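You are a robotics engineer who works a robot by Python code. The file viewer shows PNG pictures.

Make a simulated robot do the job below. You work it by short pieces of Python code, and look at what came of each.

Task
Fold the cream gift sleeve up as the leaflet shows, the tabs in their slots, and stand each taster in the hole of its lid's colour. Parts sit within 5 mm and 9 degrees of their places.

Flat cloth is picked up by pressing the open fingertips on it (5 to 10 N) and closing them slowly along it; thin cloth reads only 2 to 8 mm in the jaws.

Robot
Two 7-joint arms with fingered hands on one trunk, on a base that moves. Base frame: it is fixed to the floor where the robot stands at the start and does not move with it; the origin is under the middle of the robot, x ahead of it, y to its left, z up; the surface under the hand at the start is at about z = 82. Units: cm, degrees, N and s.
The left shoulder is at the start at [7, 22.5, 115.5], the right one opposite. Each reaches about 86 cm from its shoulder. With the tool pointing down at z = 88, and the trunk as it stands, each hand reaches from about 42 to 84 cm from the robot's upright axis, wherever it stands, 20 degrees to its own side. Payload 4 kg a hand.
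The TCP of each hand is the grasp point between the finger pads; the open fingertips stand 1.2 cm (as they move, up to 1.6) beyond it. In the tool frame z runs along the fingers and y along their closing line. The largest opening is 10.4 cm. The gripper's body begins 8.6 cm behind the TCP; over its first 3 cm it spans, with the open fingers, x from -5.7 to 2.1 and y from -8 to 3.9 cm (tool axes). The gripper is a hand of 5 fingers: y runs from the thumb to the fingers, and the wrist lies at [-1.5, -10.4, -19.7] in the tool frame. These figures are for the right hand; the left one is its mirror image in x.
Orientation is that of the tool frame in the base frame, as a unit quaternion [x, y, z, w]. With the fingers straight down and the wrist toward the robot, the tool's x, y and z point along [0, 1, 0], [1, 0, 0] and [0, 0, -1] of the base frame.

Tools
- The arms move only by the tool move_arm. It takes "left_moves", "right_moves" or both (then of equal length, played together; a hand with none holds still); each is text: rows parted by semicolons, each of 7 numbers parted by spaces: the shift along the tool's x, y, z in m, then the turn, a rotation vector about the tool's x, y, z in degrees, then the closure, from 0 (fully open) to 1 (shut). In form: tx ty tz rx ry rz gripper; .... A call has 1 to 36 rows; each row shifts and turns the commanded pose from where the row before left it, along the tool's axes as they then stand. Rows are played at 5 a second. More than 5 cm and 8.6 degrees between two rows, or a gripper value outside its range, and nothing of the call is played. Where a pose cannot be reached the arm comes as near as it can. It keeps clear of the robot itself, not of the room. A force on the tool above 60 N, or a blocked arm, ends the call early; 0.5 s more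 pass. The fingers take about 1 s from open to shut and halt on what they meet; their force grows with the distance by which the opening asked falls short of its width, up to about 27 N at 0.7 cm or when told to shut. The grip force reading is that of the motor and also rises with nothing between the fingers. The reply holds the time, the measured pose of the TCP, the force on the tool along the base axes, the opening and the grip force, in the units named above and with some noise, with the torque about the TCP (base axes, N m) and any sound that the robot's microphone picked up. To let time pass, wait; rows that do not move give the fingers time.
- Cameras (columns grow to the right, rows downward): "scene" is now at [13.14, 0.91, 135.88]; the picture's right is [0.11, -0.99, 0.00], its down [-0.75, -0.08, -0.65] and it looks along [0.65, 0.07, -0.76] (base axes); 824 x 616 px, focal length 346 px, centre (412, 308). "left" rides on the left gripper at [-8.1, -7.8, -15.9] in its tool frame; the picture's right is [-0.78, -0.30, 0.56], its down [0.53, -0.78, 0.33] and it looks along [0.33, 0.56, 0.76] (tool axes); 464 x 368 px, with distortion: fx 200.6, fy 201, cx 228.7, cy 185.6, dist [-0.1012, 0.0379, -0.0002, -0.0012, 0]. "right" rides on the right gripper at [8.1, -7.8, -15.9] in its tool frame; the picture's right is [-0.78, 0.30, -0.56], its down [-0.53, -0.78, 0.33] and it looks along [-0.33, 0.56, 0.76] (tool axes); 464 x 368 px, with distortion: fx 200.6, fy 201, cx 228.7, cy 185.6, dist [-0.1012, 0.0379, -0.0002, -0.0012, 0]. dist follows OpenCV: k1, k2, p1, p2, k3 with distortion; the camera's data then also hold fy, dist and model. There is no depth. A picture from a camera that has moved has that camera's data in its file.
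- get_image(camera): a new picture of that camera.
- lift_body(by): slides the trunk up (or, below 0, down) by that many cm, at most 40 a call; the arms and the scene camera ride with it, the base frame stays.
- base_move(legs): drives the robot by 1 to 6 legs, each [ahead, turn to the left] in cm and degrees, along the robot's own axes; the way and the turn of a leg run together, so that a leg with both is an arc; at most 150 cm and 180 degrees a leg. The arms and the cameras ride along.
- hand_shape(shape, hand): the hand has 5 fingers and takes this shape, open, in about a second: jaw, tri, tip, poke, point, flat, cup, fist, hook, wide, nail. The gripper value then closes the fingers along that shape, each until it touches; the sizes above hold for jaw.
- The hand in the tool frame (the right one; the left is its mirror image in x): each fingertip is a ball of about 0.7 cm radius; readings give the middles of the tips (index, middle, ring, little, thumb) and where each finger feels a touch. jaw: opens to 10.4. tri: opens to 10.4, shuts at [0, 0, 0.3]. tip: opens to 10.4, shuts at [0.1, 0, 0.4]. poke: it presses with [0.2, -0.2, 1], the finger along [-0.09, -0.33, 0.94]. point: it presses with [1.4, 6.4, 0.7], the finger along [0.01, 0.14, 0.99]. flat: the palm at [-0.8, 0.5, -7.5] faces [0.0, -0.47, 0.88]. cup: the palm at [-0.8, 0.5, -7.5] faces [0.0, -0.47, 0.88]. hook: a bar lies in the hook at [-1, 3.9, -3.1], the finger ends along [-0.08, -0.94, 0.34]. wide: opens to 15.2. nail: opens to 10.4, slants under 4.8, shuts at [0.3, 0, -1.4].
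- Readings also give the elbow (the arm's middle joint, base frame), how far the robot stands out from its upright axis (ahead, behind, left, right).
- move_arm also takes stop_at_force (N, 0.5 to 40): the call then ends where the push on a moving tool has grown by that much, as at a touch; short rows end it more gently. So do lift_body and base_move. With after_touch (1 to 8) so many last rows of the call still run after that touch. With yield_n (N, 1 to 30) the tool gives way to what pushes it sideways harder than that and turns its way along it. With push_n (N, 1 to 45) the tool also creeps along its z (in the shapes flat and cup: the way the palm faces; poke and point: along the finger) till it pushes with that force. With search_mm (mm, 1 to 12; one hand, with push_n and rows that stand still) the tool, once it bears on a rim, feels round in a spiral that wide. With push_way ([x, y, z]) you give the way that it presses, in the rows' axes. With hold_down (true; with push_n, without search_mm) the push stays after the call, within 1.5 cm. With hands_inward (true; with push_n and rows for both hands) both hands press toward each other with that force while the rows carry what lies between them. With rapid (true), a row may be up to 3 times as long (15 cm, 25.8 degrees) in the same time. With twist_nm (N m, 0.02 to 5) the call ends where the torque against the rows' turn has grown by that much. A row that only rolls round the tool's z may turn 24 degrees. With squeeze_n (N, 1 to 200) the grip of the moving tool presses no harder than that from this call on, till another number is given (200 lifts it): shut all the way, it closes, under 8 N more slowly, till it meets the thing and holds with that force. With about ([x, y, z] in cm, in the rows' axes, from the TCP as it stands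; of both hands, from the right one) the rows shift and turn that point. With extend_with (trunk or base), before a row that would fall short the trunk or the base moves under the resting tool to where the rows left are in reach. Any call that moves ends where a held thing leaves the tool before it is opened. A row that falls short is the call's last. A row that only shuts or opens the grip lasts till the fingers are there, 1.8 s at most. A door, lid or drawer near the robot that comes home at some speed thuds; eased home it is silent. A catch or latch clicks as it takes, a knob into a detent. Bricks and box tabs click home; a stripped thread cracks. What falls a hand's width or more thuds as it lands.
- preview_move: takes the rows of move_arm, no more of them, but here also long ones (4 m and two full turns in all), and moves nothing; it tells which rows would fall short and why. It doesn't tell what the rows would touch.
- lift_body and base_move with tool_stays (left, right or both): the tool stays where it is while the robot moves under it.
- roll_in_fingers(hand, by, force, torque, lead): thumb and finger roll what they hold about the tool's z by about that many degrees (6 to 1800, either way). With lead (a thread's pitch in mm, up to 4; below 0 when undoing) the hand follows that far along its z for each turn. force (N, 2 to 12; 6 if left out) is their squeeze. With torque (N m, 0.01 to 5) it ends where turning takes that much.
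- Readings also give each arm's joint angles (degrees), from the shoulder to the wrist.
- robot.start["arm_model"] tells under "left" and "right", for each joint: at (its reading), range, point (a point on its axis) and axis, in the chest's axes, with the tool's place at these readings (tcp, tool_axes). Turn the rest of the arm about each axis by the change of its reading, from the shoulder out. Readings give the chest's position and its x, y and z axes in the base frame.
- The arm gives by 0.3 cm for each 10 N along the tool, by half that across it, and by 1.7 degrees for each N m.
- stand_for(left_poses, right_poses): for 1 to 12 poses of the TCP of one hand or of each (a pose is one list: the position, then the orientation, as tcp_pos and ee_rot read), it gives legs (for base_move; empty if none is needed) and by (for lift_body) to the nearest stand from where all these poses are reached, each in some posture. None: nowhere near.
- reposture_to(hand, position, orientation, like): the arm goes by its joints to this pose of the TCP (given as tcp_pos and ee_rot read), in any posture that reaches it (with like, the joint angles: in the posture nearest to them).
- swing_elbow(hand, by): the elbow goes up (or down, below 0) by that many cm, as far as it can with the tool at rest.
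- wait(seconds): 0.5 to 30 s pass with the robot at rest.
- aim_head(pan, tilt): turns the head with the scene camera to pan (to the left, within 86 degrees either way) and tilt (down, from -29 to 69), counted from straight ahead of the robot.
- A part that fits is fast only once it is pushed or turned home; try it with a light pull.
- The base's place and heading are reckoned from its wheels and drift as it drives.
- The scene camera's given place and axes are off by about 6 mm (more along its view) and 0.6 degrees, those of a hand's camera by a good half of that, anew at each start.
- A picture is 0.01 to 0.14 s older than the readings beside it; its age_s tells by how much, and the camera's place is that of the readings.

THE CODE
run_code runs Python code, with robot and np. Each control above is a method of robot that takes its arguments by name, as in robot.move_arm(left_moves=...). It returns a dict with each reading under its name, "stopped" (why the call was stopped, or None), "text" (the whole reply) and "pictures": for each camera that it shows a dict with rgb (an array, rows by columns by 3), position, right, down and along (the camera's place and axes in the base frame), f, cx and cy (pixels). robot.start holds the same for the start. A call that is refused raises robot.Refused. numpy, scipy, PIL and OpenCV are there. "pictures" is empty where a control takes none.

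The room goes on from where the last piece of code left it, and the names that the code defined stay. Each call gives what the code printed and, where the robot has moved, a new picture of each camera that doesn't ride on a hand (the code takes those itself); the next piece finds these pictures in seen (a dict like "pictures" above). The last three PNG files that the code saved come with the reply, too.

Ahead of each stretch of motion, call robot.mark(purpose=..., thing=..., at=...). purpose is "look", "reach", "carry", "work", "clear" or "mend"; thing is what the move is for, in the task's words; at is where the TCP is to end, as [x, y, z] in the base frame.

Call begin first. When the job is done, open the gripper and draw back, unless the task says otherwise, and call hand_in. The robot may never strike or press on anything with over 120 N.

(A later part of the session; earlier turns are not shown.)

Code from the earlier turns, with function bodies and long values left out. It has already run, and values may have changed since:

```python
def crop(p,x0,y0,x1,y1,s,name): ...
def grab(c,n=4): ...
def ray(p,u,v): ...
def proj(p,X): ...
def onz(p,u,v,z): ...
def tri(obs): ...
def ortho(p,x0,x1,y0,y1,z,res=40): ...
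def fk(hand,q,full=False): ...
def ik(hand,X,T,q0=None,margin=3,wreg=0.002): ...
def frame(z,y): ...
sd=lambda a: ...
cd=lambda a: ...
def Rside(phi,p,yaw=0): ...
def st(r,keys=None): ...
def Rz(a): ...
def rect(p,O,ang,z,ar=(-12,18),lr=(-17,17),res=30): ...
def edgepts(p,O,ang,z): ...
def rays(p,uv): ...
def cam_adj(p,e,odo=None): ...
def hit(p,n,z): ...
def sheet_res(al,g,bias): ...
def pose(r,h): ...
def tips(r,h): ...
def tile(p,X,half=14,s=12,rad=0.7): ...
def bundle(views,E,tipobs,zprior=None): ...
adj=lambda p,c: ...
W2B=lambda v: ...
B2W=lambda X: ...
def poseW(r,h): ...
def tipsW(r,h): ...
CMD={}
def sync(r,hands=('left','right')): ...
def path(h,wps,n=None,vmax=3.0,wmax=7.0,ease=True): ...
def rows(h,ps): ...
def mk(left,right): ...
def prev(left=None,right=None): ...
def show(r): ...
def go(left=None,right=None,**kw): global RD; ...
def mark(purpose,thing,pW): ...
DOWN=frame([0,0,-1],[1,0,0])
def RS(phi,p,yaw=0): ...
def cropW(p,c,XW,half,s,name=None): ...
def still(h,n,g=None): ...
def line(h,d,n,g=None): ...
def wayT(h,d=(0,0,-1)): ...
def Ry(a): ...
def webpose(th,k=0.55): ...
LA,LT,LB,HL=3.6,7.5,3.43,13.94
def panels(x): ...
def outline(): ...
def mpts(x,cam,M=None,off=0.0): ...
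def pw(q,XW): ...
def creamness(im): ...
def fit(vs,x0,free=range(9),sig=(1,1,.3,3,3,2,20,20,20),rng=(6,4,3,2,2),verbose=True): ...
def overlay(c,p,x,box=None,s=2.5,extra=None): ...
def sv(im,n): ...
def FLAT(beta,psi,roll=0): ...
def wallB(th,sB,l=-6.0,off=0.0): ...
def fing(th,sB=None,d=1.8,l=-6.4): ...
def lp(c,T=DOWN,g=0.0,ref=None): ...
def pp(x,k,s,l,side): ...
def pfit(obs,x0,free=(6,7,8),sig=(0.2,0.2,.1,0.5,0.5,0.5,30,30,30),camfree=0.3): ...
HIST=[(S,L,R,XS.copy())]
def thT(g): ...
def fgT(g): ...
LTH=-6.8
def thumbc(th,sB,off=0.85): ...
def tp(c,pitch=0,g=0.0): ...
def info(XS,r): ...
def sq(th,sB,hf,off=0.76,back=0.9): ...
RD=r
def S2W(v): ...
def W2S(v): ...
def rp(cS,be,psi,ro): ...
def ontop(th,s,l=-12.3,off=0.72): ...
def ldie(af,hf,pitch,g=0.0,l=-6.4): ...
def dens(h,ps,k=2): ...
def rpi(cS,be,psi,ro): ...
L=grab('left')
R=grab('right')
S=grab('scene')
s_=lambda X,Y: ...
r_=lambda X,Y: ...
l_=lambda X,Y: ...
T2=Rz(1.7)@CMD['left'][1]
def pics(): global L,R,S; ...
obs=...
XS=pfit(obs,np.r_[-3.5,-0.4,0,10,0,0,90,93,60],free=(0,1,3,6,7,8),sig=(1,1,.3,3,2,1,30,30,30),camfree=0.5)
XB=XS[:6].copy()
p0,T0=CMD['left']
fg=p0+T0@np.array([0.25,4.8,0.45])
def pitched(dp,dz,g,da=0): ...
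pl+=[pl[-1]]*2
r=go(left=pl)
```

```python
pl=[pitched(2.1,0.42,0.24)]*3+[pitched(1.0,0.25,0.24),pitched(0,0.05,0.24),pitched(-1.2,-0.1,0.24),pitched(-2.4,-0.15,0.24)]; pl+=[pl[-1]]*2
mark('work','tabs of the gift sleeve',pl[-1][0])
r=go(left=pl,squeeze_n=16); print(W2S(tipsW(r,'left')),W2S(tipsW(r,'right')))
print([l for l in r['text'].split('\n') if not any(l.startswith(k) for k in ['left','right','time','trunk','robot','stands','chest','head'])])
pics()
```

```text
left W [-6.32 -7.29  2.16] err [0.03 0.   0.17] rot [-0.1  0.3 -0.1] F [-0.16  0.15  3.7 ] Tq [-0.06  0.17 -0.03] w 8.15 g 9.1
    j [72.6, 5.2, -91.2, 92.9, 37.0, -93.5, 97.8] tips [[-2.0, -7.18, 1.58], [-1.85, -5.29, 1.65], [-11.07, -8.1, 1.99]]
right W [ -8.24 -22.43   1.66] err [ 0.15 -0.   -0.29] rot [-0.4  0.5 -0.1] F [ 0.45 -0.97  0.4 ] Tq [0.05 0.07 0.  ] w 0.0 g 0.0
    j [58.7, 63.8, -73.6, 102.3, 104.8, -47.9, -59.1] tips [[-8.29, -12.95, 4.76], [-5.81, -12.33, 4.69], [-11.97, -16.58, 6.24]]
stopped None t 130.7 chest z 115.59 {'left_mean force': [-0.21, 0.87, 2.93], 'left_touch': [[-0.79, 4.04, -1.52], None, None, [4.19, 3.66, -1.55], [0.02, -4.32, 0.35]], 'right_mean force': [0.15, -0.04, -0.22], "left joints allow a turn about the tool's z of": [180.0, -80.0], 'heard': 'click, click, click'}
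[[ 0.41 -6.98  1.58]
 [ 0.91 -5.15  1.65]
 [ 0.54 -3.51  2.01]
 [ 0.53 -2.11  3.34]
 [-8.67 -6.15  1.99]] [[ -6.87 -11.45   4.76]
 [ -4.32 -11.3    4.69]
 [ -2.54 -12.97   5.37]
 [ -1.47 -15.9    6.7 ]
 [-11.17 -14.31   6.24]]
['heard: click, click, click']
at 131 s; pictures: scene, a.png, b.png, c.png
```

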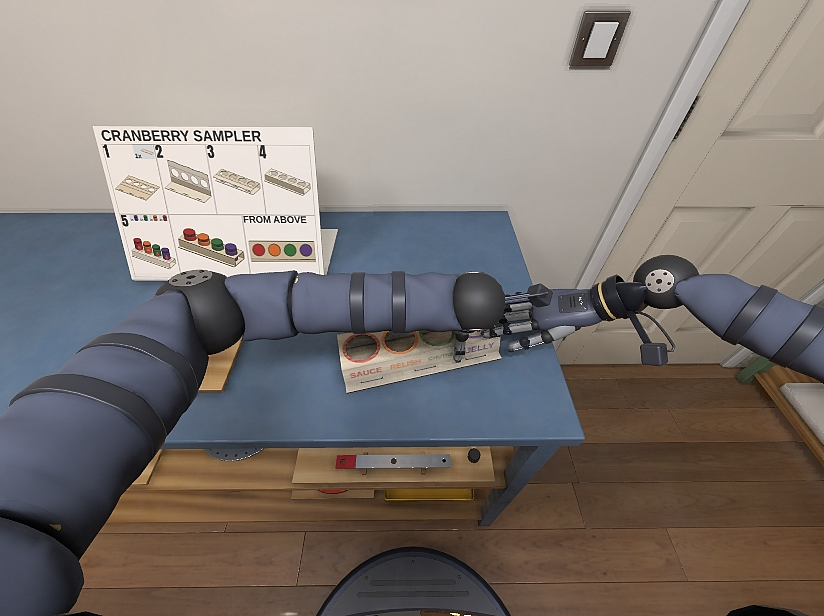

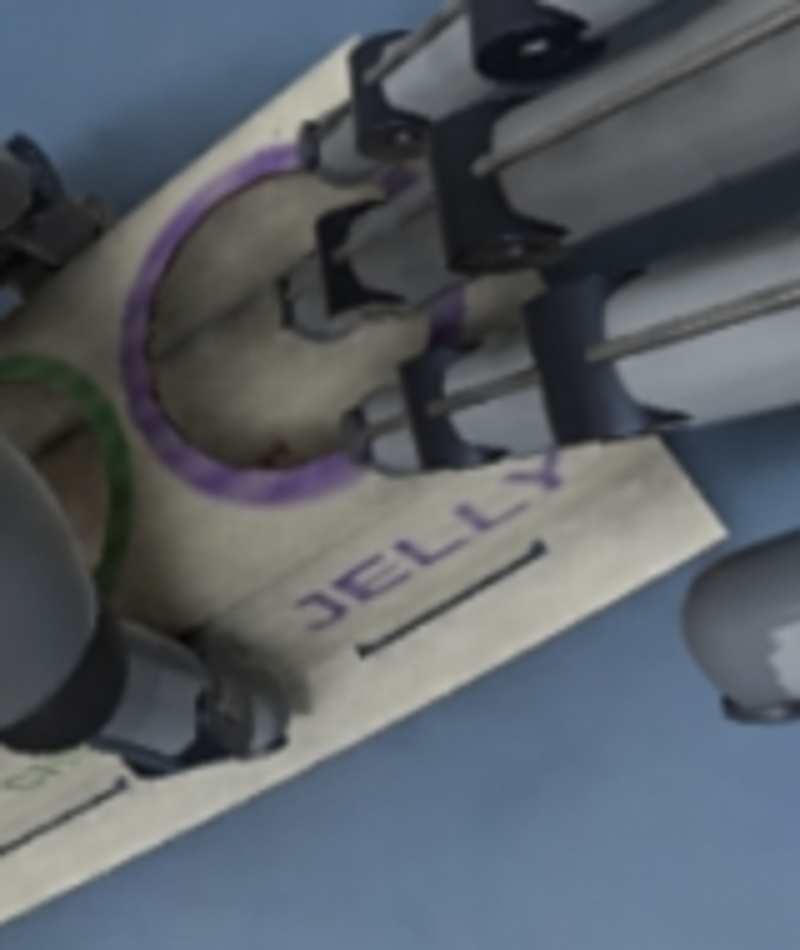

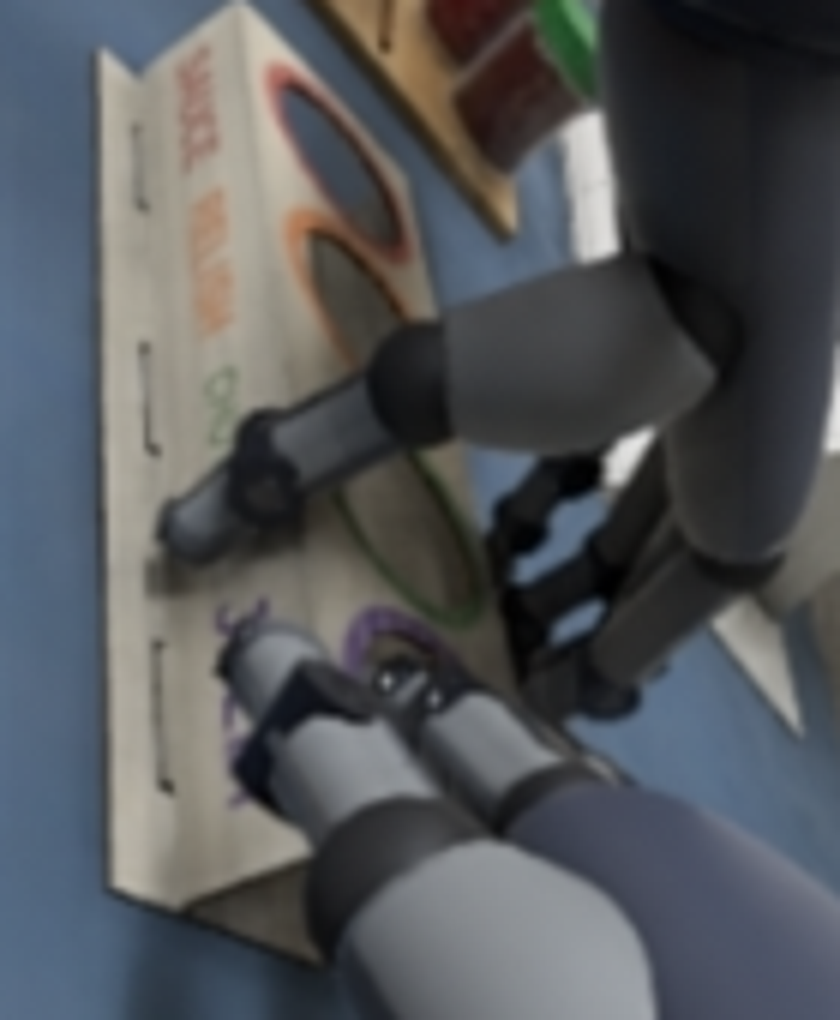

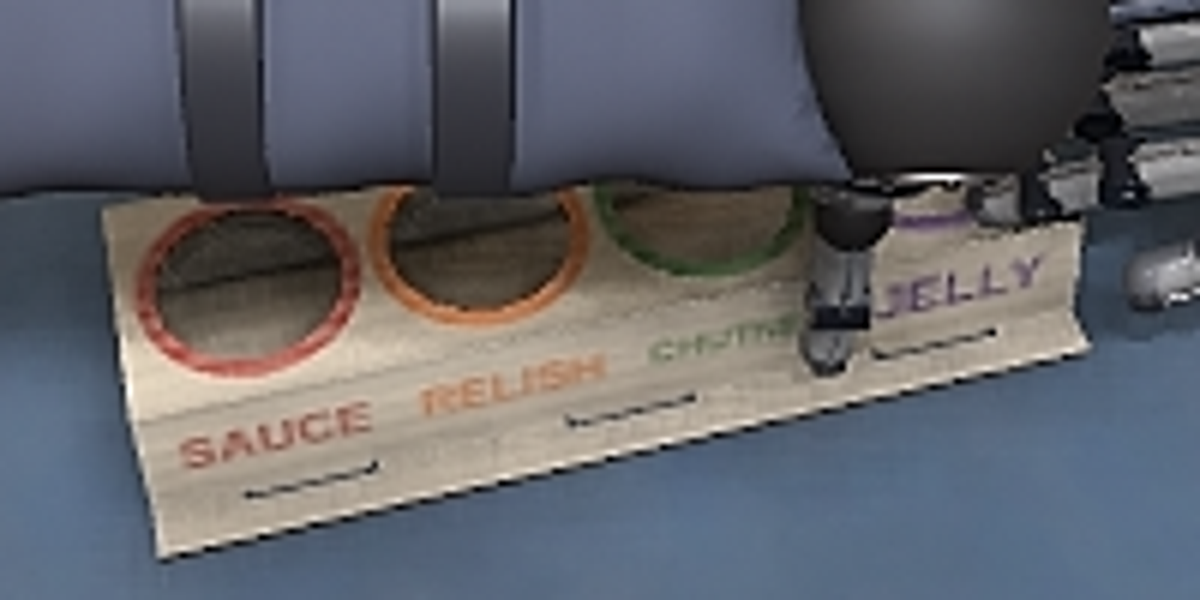

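```python
obs=[('scene',S,(0,-8.8,-HL,1),s_(1089,348)),('scene',S,(0,-8.8,HL,1),s_(158,557)),('scene',S,(2,3.8,10.17,-1),s_(248,285)),('scene',S,(2,0,HL,-1),s_(103,208)),
('right',R,(3,LB,-HL,-1),r_(180,908)),('right',R,(3,0,HL,-1),r_(238,2)),('right',R,(3,LB,HL,-1),r_(140,77)),('right',R,(0,-8.8,HL,1),r_(98,47)),('right',R,(2,0,HL,-1),r_(405,170)),('right',R,(0,-8.8,-HL,1),r_(110,887)),
('left',L,(0,-8.8,-HL,1),l_(728,534)),('left',L,(2,3.8,-10.17,-1),l_(286,320)),('left',L,(2,0,-HL,-1),l_(360,33))]
XS=pfit(obs,np.r_[-4.5,-0.4,0,14,0,0,80,100,80],free=(0,1,3,6,7,8),sig=(1,1,.3,3,2,1,30,30,30),camfree=0.5)
XB=XS[:6].copy(); print('tab',W2S(pp(XS,3,LB+.25,LTH,0)),'c3',W2S(pp(XS,3,0,LTH,0)),W2S(tipsW(RD,'left')),W2S(tipsW(RD,'right')))
```

```text
pfit [ -5.13  -0.76   0.    13.7    0.     0.    75.73 103.47  81.41] cam [-0.1   0.1  -0.05  0.17 -0.05 -0.02  0.06  0.17 -0.1 ] res [-0.5  0.1  0.4 -0.4  0.1  0.1  0.   0.3 -0.3 -0.3 -0.9 -0.6  0.2  0.4  0.2 -0.2  0.1  0.9  0.5 -0.3  0.6 -0.1 -0.5 -0.6  0.   0.5]
tab [-7.21 -6.8   0.1 ] c3 [-6.61 -6.8   3.73] [[ 1.52 -6.98  1.58]
 [ 2.11 -5.18  1.65]
 [ 1.82 -3.53  2.01]
 [ 1.88 -2.12  3.34]
 [-7.51 -5.72  1.99]] [[ -5.95 -11.1    4.76]
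 [ -3.4  -11.08   4.69]
 [ -1.71 -12.82   5.37]
 [ -0.78 -15.8    6.7 ]
 [-10.39 -13.75   6.24]]
at 131 s; pictures: none, as the robot has not moved
```

```python
mark('clear','cream gift sleeve',CMD['left'][0]+[0,0,0.4])
r=go(left=line('left',[0,0,0.4],2,0.0)+[(CMD['left'][0]+[0,0,0.4],CMD['left'][1],0.0)]*3); print(W2S(tipsW(r,'left')),W2S(tipsW(r,'right')))
pics()
```

```text
left W [-6.24 -7.37  2.59] err [ 0.11 -0.09  0.2 ] rot [0.1 0.  0.1] F [0.47 0.17 0.4 ] Tq [0.02 0.02 0.  ] w 9.79 g 0.1
    j [72.8, 5.1, -91.0, 93.0, 37.0, -93.9, 97.8] tips [[-0.5, -6.99, 2.17], [-0.67, -5.24, 2.09], [-12.08, -8.4, 2.44]]
right W [ -8.21 -22.45   1.64] err [ 0.18 -0.03 -0.31] rot [-0.4  0.7 -0.2] F [0.24 0.45 0.5 ] Tq [-0.01  0.   -0.02] w 0.0 g 0.0
    j [58.7, 63.8, -73.6, 102.3, 104.8, -47.9, -59.1] tips [[-8.23, -12.97, 4.75], [-5.75, -12.36, 4.67], [-11.91, -16.6, 6.24]]
stopped None t 131.8 chest z 115.59 {'left_mean force': [0.14, 0.04, 0.02], 'right_mean force': [0.19, -0.17, -0.17], "left joints allow a turn about the tool's z of": [180.0, -80.0]}
[[ 3.02 -7.15  2.17]
 [ 3.27 -5.4   2.09]
 [ 3.36 -3.75  2.47]
 [ 3.01 -2.23  4.34]
 [-8.56 -5.78  2.44]] [[ -5.9  -11.13   4.75]
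 [ -3.35 -11.12   4.67]
 [ -1.66 -12.87   5.35]
 [ -0.73 -15.85   6.67]
 [-10.34 -13.78   6.24]]
at 132 s; pictures: scene, a.png, b.png, c.png
```

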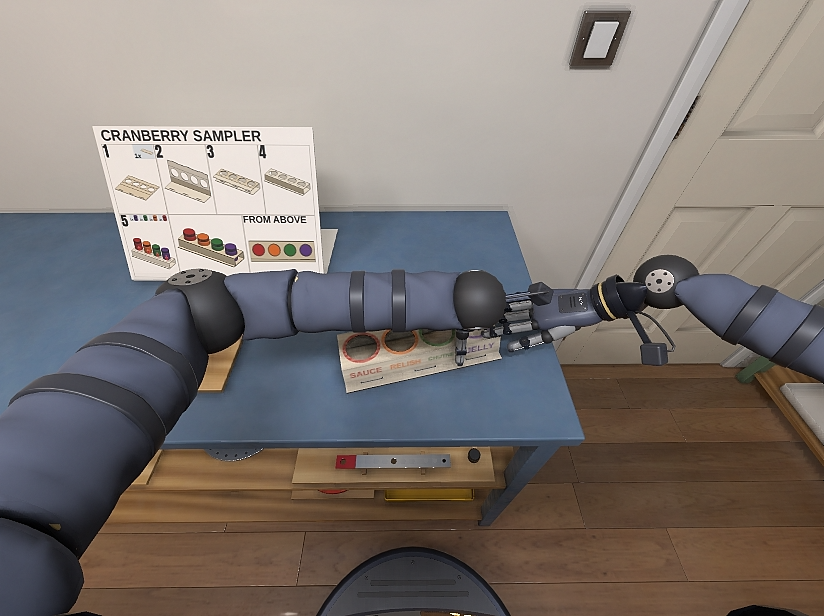

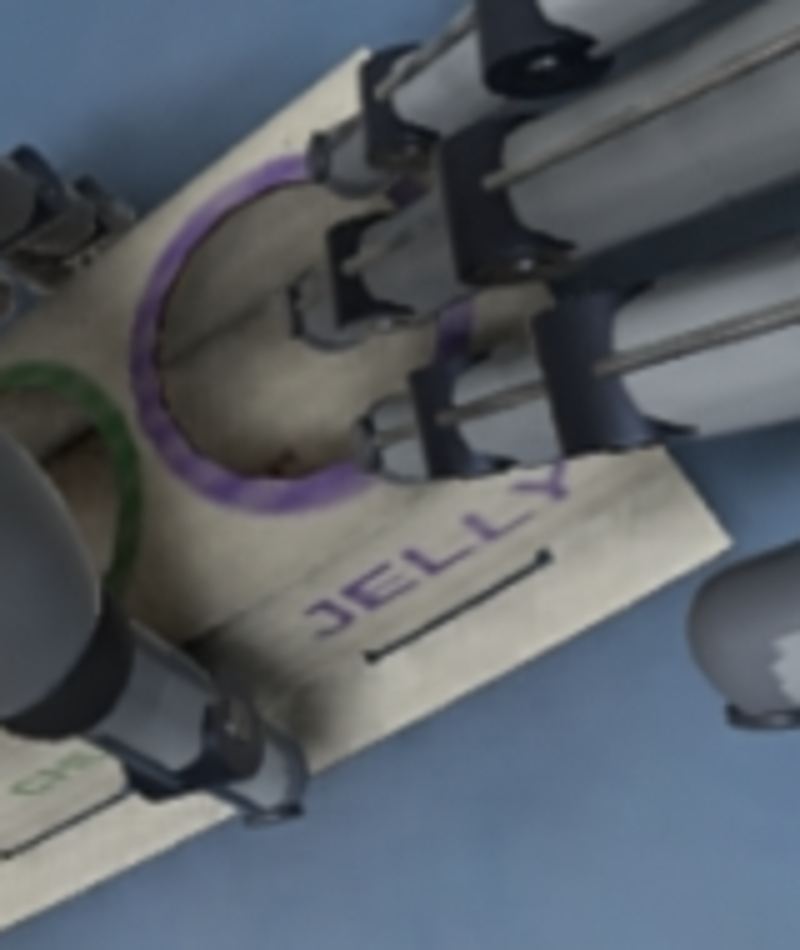

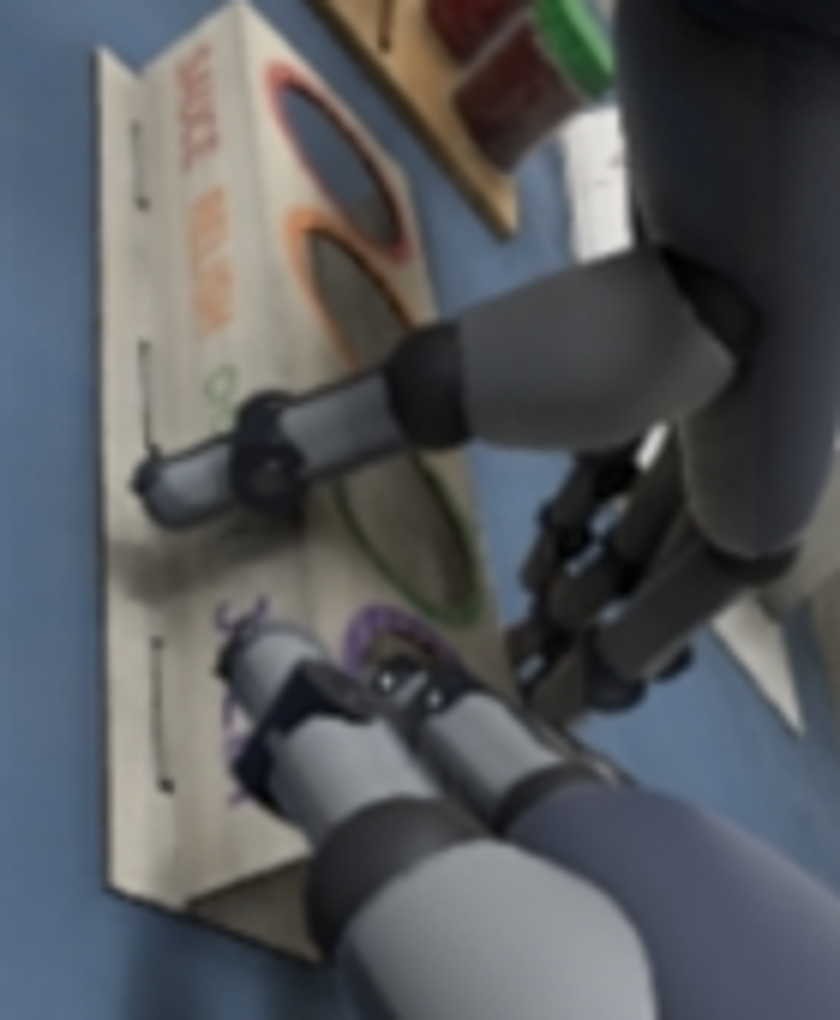

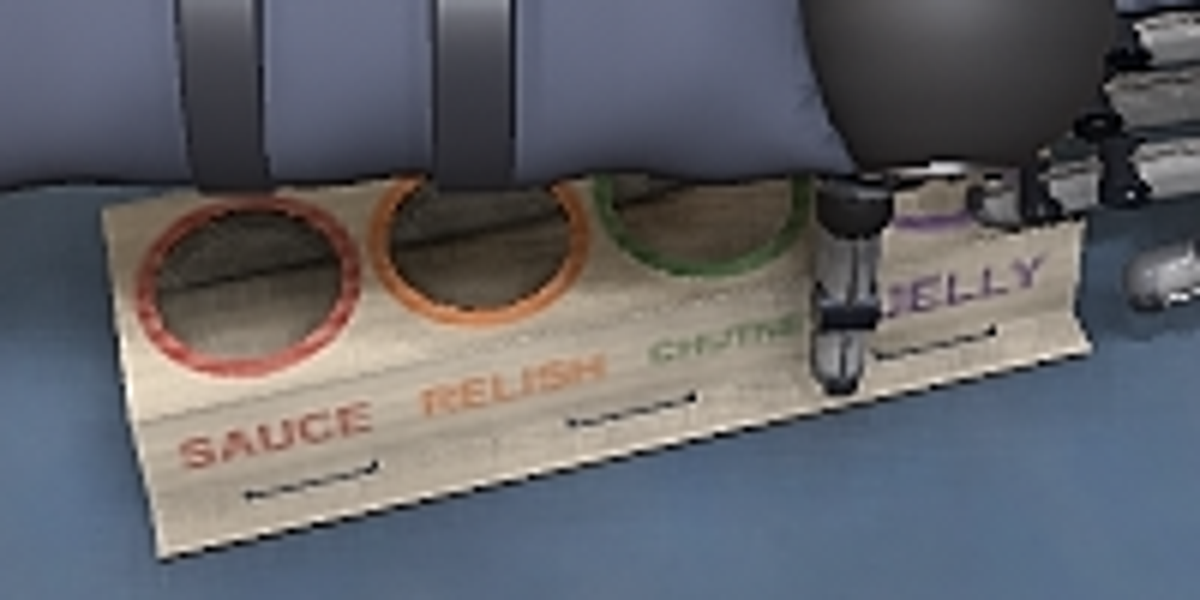

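```python
print(RD['left_fingertips'])
TR=CMD['right'][1]; TL=CMD['left'][1]; sync(RD); CMD['right']=(CMD['right'][0],TR); CMD['left']=(CMD['left'][0],TL)
def diag(ct,cf,g,l=-6.0):
    ct=np.array([ct[0],l,ct[1]]); cf=np.array([cf[0],l,cf[1]]); d=cf-ct; v=fgT(g)-thT(g)
    pitch=np.degrees(np.arctan2(-d[2],d[0])-np.arctan2(v[2],v[1])); T=Rz(XB[3])@Ry(pitch)@DOWN
    mid=(fgT(g)+thT(g))/2; mid[0]=0
    print('sep %.2f pitch %.1f'%(np.linalg.norm(d),pitch)); return (S2W((ct+cf)/2)-T@mid,T,g)
a=diag((-9.65,0.98),(1.9,3.25),0.0)
pl=path('left',[(a[0]+[0,0,0.7],a[1],0),a],n=8)
r0=CMD['right'][0]
pr=path('right',[(r0+[0.5,-1.5,1.5],TR,0),(r0+[7,-4,2.5],Rz(10)@TR,0)],n=8)
pv=prev(pl,pr)
mark('reach','cream gift sleeve',a[0])
r=go(pl,pr); print(W2S(tipsW(r,'left')))
L=grab('left');R=grab('right');S=grab('scene')
sv(overlay('left',L,XS,(200,130,360,320),5),'a.png'); sv(overlay('right',R,XS,(90,0,330,220),5),'b.png')
```

```text
[[-0.65, 5.72, 0.33], [1.11, 5.87, 0.41], [2.77, 5.85, 0.04], [4.27, 5.38, -1.82], [0.03, -5.92, 0.24]]
sep 11.77 pitch -11.8
every row is in reach
left fingertips at the last pose, as now bent (base frame): [[70.5, -21.8, 85.1], [69.8, -20.2, 85.1], [68.9, -18.8, 85.4], [67.4, -17.9, 87.1], [60.4, -27.0, 82.8]]
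right fingertips at the last pose, as now bent (base frame): [[72.5, -32.1, 89.1], [74.4, -30.5, 89.1], [76.8, -30.8, 89.7], [79.4, -32.4, 91.0], [70.8, -37.0, 90.7]]
left W [-7.53 -7.51  2.36] err [-0.05  0.   -0.03] rot [ 0.2  0.2 -0.2] F [0.65 0.43 0.8 ] Tq [-0.   -0.01  0.03] w 9.87 g 0.0
    j [72.5, 2.0, -98.0, 97.3, 25.9, -101.7, 108.7] tips [[-1.81, -6.74, 3.21], [-2.12, -5.06, 3.15], [-13.13, -8.82, 0.93]]
right W [ -1.24 -26.54   4.15] err [-0.03 -0.08  0.01] rot [-0.4  0.8 -0. ] F [ 0.17 -0.47  0.  ] Tq [0.   0.01 0.02] w 0.0 g 0.0
    j [63.9, 53.6, -68.3, 77.7, 114.7, -68.0, -80.4] tips [[-2.92, -17.21, 7.28], [-0.6, -16.17, 7.19], [-5.9, -21.43, 8.77]]
stopped None t 133.9 chest z 115.58 {"left joints allow a turn about the tool's z of": [90.0, -70.0], "right joints allow a turn about the tool's z of": [220.0, -110.0]}
[[ 1.81 -6.59  3.21]
 [ 1.9  -4.89  3.15]
 [ 1.81 -3.24  3.52]
 [ 1.14 -1.76  5.15]
 [-9.68 -5.93  0.93]]
at 134 s; pictures: scene, a.png, b.png
```

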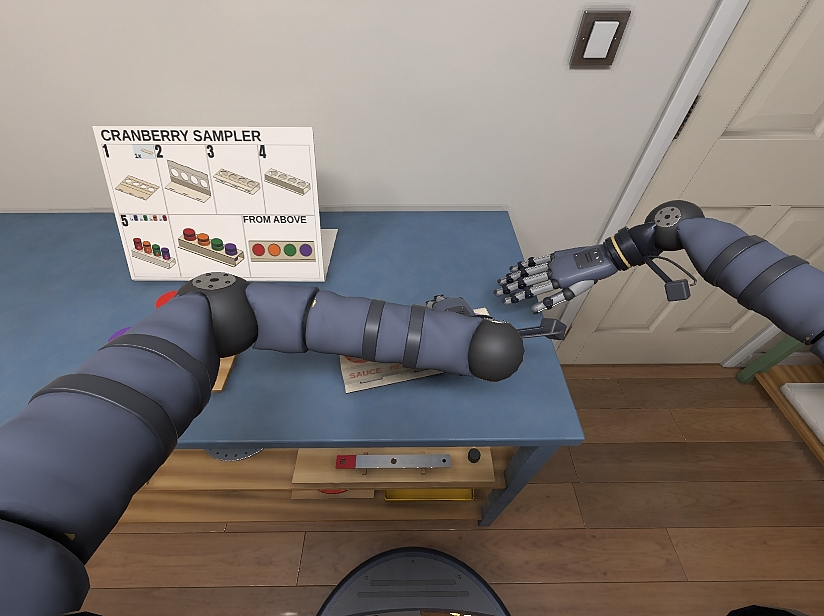

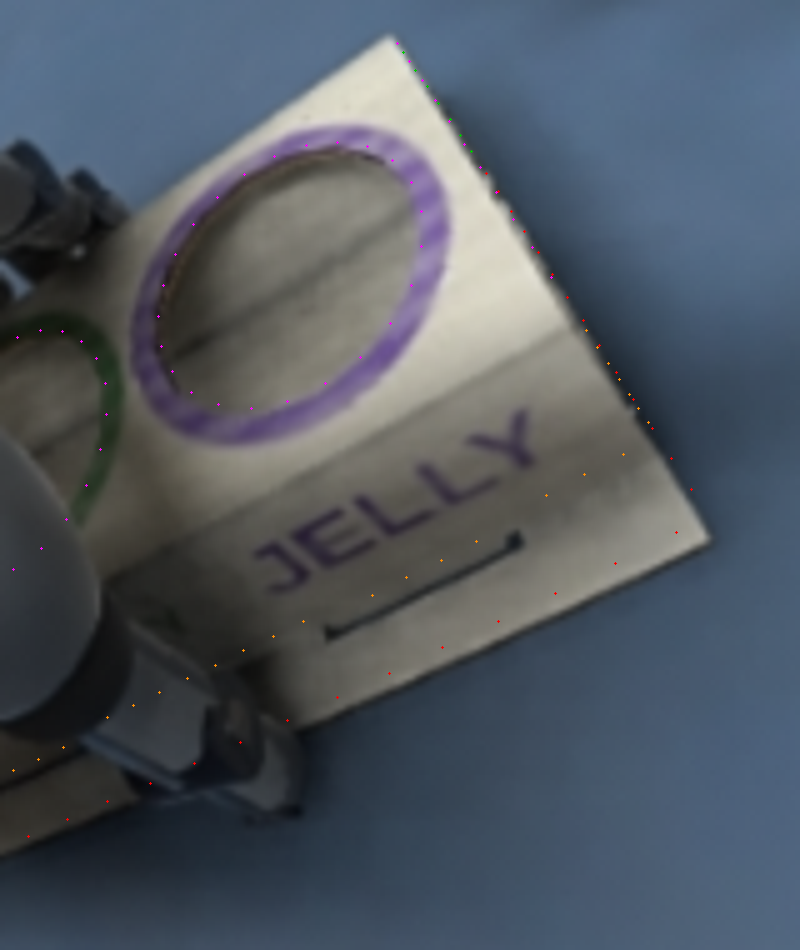

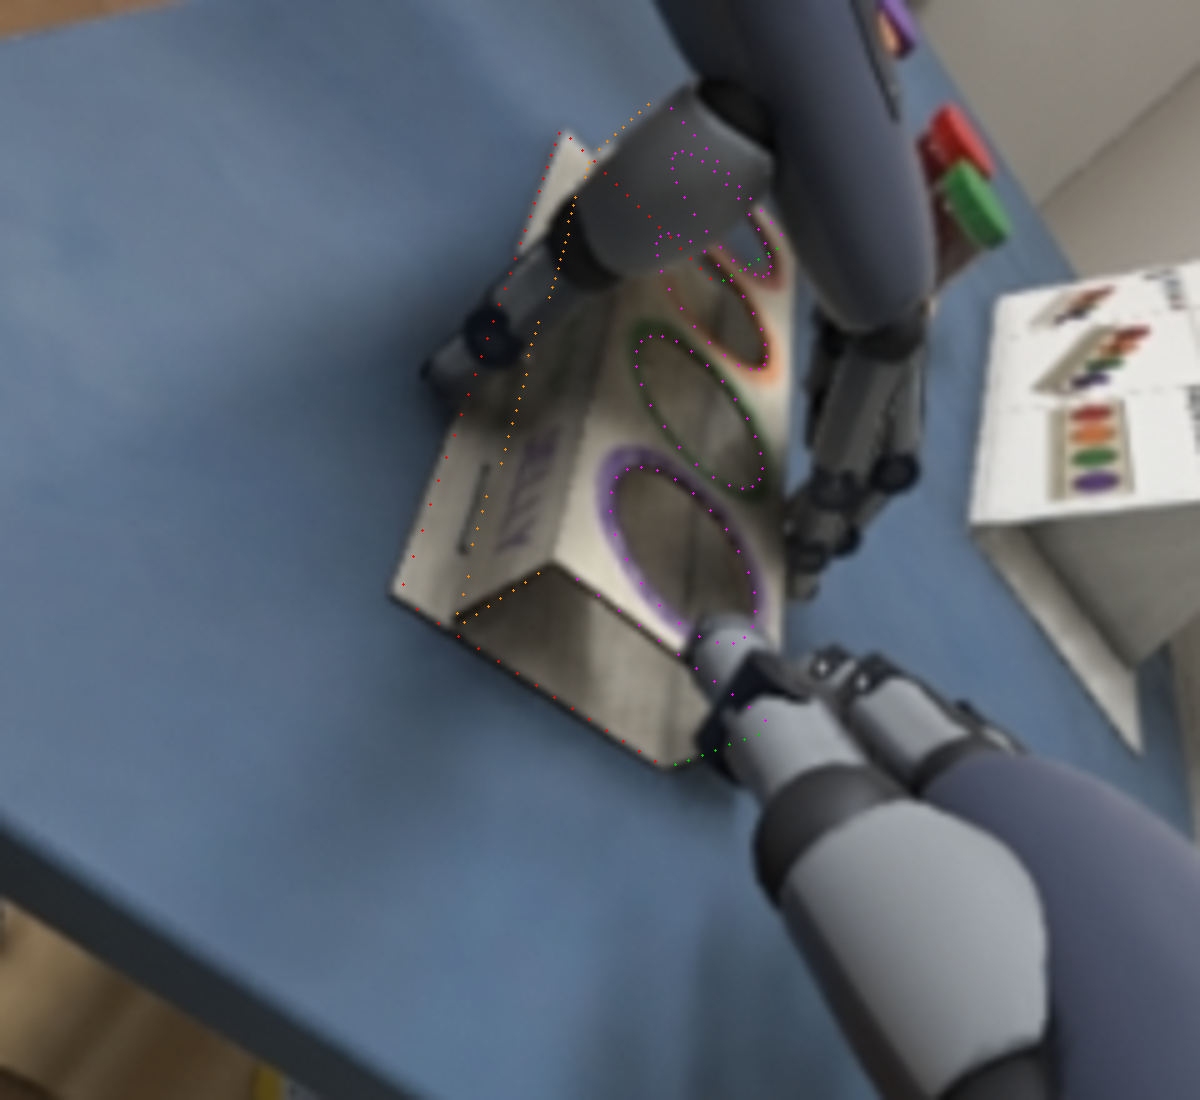

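```python
L=grab('left');R=grab('right');S=grab('scene')
crop(L,0,0,464,368,2.2,'a.png'); crop(R,90,0,330,220,4.5,'b.png'); crop(S,0,0,824,616,1.4,'c.png')
print(RD['text'])
```

```text
time_s: 133.9
left_tcp_pos: [65.37, -24.1, 84.36]
left_ee_rot: [0.498, 0.861, 0.089, 0.049]
left_contact_force: [0.5, 0.6, 0.8]
left_wrist_torque: [0.0, -0.01, 0.03]
left_width: 9.87
left_grasp_force: 0.0
left_shape: jaw
left_fingertips: [[-0.59, 5.8, 0.33], [1.11, 5.87, 0.41], [2.77, 5.85, 0.04], [4.25, 5.51, -1.69], [0.03, -5.92, 0.24]]
left_joint angles: [72.5, 2.0, -98.0, 97.3, 25.9, -101.7, 108.7]
left_elbow: [45.91, 0.19, 105.36]
right_tcp_pos: [76.78, -40.58, 86.15]
right_ee_rot: [-0.144, 0.986, 0.056, 0.058]
right_contact_force: [0.3, -0.4, 0.0]
right_wrist_torque: [0.0, 0.01, 0.02]
right_width: 0.0
right_grasp_force: 0.0
right_shape: flat
right_fingertips: [[1.28, 9.59, -2.43], [-1.01, 10.6, -1.94], [-3.34, 9.73, -2.39], [-5.56, 7.49, -3.64], [4.03, 5.56, -4.69]]
right_joint angles: [63.9, 53.6, -68.3, 77.7, 114.7, -68.0, -80.4]
right_elbow: [53.5, -69.89, 107.1]
left joints allow a turn about the tool's z of: [90.0, -70.0]
right joints allow a turn about the tool's z of: [220.0, -110.0]
trunk travel left (down, up): [-65.1, 28.9]
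robot x, y, heading: [14.68, -31.46, 16.1]
stands out: [62.3, 27.0, 30.8, 55.1]
chest position: [14.87, -31.36, 115.58]
chest axes: [[0.9604, 0.2788, -0.0001], [-0.2788, 0.9604, 0.0002], [0.0002, -0.0001, 1.0]]
head pan, tilt: [0.1, 49.0]
at 134 s; pictures: a.png, b.png, c.png
```

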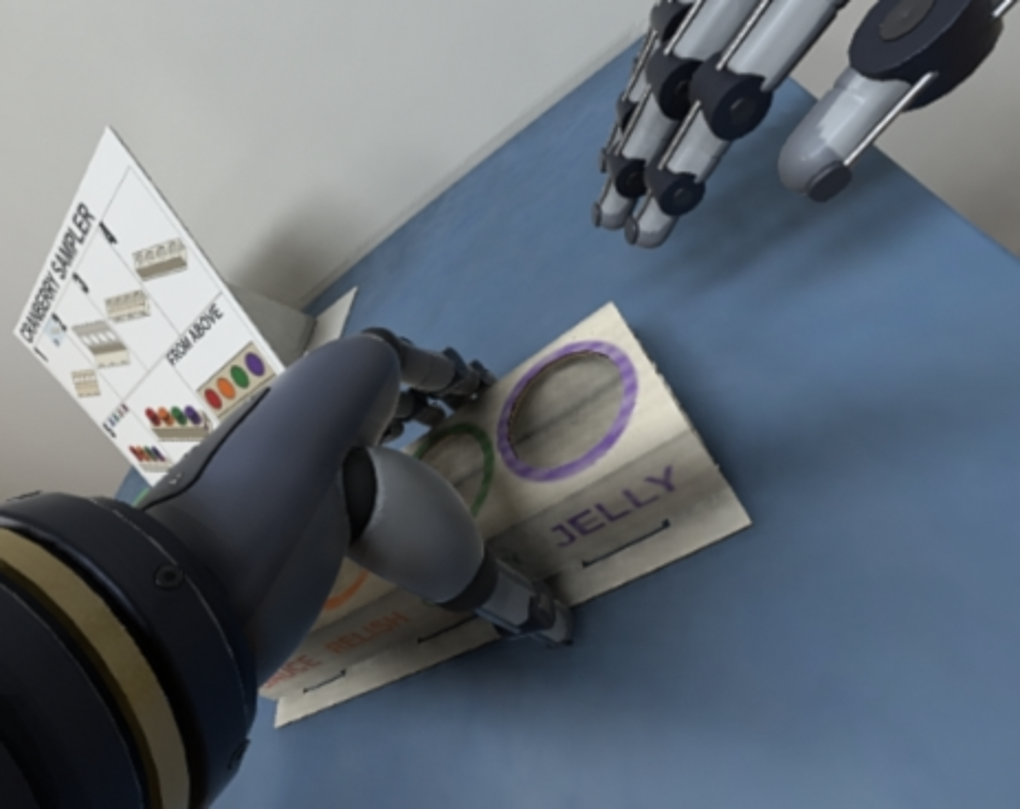

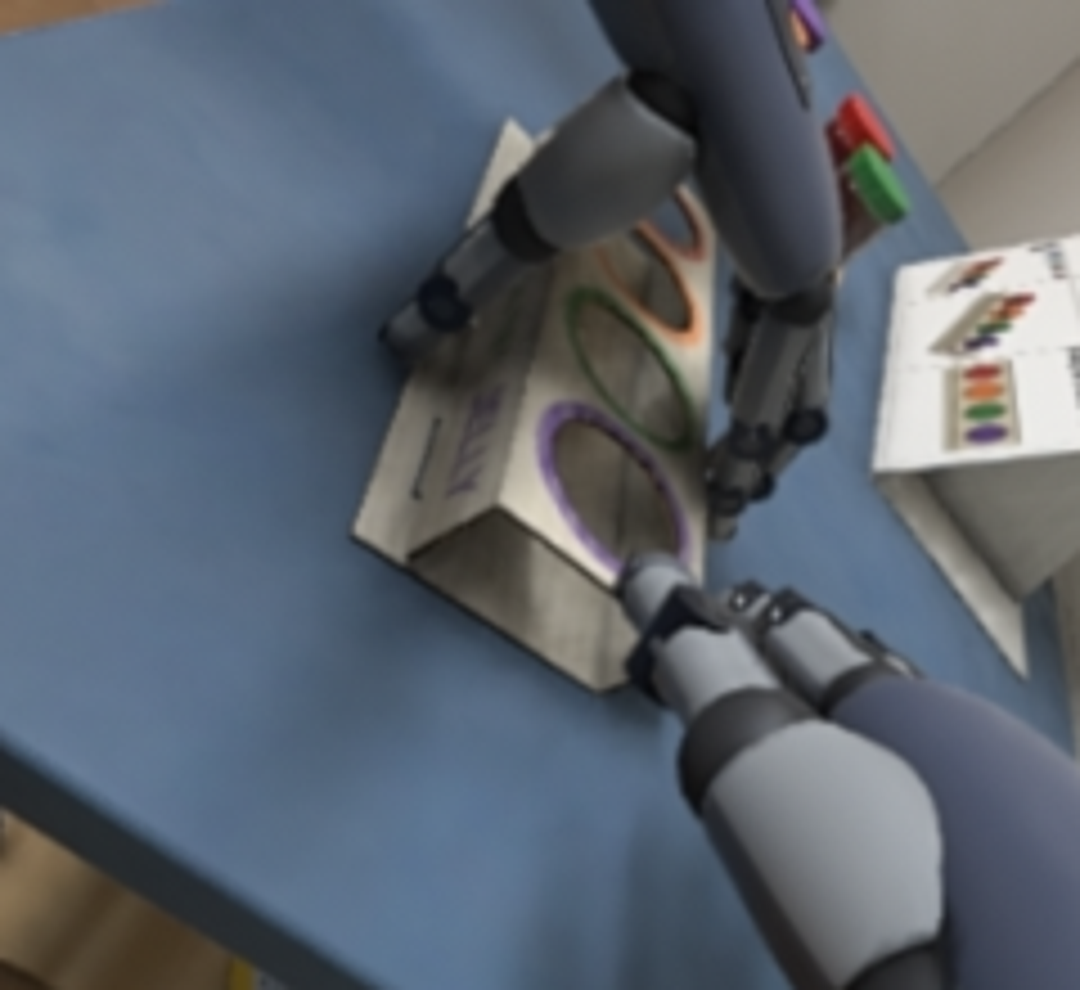

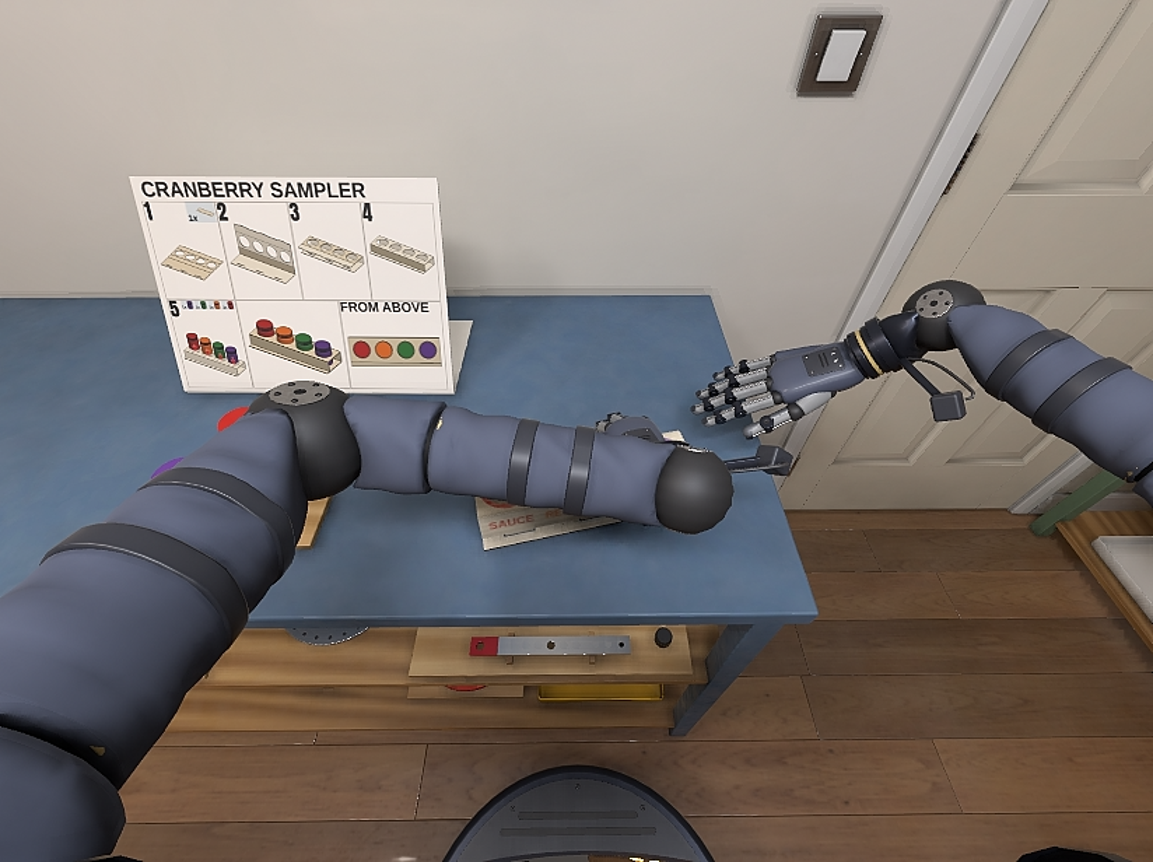

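```python
R0_=R
w=diag((-9.45,0.95),(0.86,3.34),0.14)
print(w[0],CMD['left'][0])
ps=path('left',[w],n=4,ease=False)
print(prev(ps,None)['text'][:200])
mark('work','cream gift sleeve (square the walls)',w[0])
r=go(ps+[ps[-1]]*2,None)
print(W2S(tipsW(r,'left')).round(2)); print(r['text'])
L=grab('left');R=grab('right')
crop(L,180,120,380,320,5,'a.png'); crop(R,140,20,290,170,7,'b.png')
```

```text
sep 10.58 pitch -13.9
[-7.93 -7.62  2.56] [-7.48 -7.51  2.39]
every row is in reach
left fingertips at the last pose, as now bent (base frame): [[70.1, -22.0, 85.5], [69.4, -20.5, 85.5], [68.5, -19.0, 85.7], [66.9, -18.2, 87.4], [60.0, -27.2, 82.8]]
every row is in reach
left fingertips at the last pose, as now bent (base frame): [[70.1, -22.0, 85.5], [69.4, -20.5, 85.5], [68.5, -19.0, 85.7], [66.9, -18.2, 87.4], [60.0, -27.2, 82.8]]
left W [-8.01 -7.67  2.65] err [-0.07 -0.05  0.09] rot [ 0.   0.4 -0.3] F [1.23 0.99 5.9 ] Tq [-0.08  0.25  0.  ] w 8.85 g 6.6
    j [72.4, 1.4, -98.7, 98.5, 24.4, -103.5, 109.9] tips [[-3.01, -7.15, 3.48], [-3.47, -5.49, 3.38], [-12.4, -8.7, 1.21]]
right W [ -1.22 -26.53   4.19] err [-0.02 -0.08  0.05] rot [-0.7  0.8 -0.2] F [ 0.59 -0.49 -0.6 ] Tq [ 0.05 -0.01 -0.02] w 0.0 g 0.1
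    j [63.9, 53.6, -68.3, 77.7, 114.7, -67.9, -80.3] tips [[-2.89, -17.19, 7.28], [-0.56, -16.15, 7.19], [-5.88, -21.4, 8.79]]
stopped None t 135.6 chest z 115.58 {'left_mean force': [0.55, 0.49, 4.88], 'left_touch': [[-0.54, 4.46, -0.27], None, [2.8, 4.62, -0.36], None, [-0.02, -4.62, 0.72]], 'right_mean force': [-0.1, -0.07, -0.62], "left joints allow a turn about the tool's z of": [90.0, -70.0]}
[[ 0.55 -6.71  3.48]
 [ 0.49 -4.99  3.38]
 [ 0.55 -3.34  3.8 ]
 [-0.16 -1.89  5.24]
 [-8.94 -5.99  1.21]]
time_s: 135.6
left_tcp_pos: [64.96, -24.39, 84.65]
left_ee_rot: [0.498, 0.859, 0.102, 0.058]
left_contact_force: [0.9, 1.3, 5.9]
left_mean force: [0.55, 0.49, 4.88]
left_wrist_torque: [-0.15, 0.22, 0.0]
left_width: 8.85
left_grasp_force: 6.6
left_shape: jaw
left_fingertips: [[-0.65, 5.04, 0.35], [1.07, 4.95, 0.44], [2.72, 5.1, 0.05], [4.17, 4.74, -1.52], [0.01, -4.72, 0.35]]
left_touch: [[-0.54, 4.46, -0.27], -, [2.8, 4.62, -0.36], -, [-0.02, -4.62, 0.72]]
left_joint angles: [72.4, 1.4, -98.7, 98.5, 24.4, -103.5, 109.9]
left_elbow: [45.79, 0.19, 105.13]
right_tcp_pos: [76.79, -40.57, 86.19]
right_ee_rot: [-0.143, 0.987, 0.054, 0.059]
right_contact_force: [0.7, -0.3, -0.6]
right_mean force: [-0.1, -0.07, -0.62]
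right_wrist_torque: [0.05, 0.0, -0.02]
right_width: 0.0
right_grasp_force: 0.1
right_shape: flat
right_fingertips: [[1.28, 9.59, -2.43], [-1.01, 10.6, -1.94], [-3.34, 9.73, -2.39], [-5.56, 7.49, -3.64], [4.03, 5.56, -4.69]]
right_joint angles: [63.9, 53.6, -68.3, 77.7, 114.7, -67.9, -80.3]
right_elbow: [53.5, -69.89, 107.1]
left joints allow a turn about the tool's z of: [90.0, -70.0]
trunk travel left (down, up): [-65.1, 28.9]
robot x, y, heading: [14.68, -31.46, 16.1]
stands out: [62.3, 27.0, 30.8, 55.1]
chest position: [14.84, -31.34, 115.58]
chest axes: [[0.9603, 0.2788, 0.0001], [-0.2788, 0.9603, 0.0], [-0.0001, 0.0, 1.0]]
head pan, tilt: [0.1, 49.0]
at 136 s; pictures: scene, a.png, b.png
```

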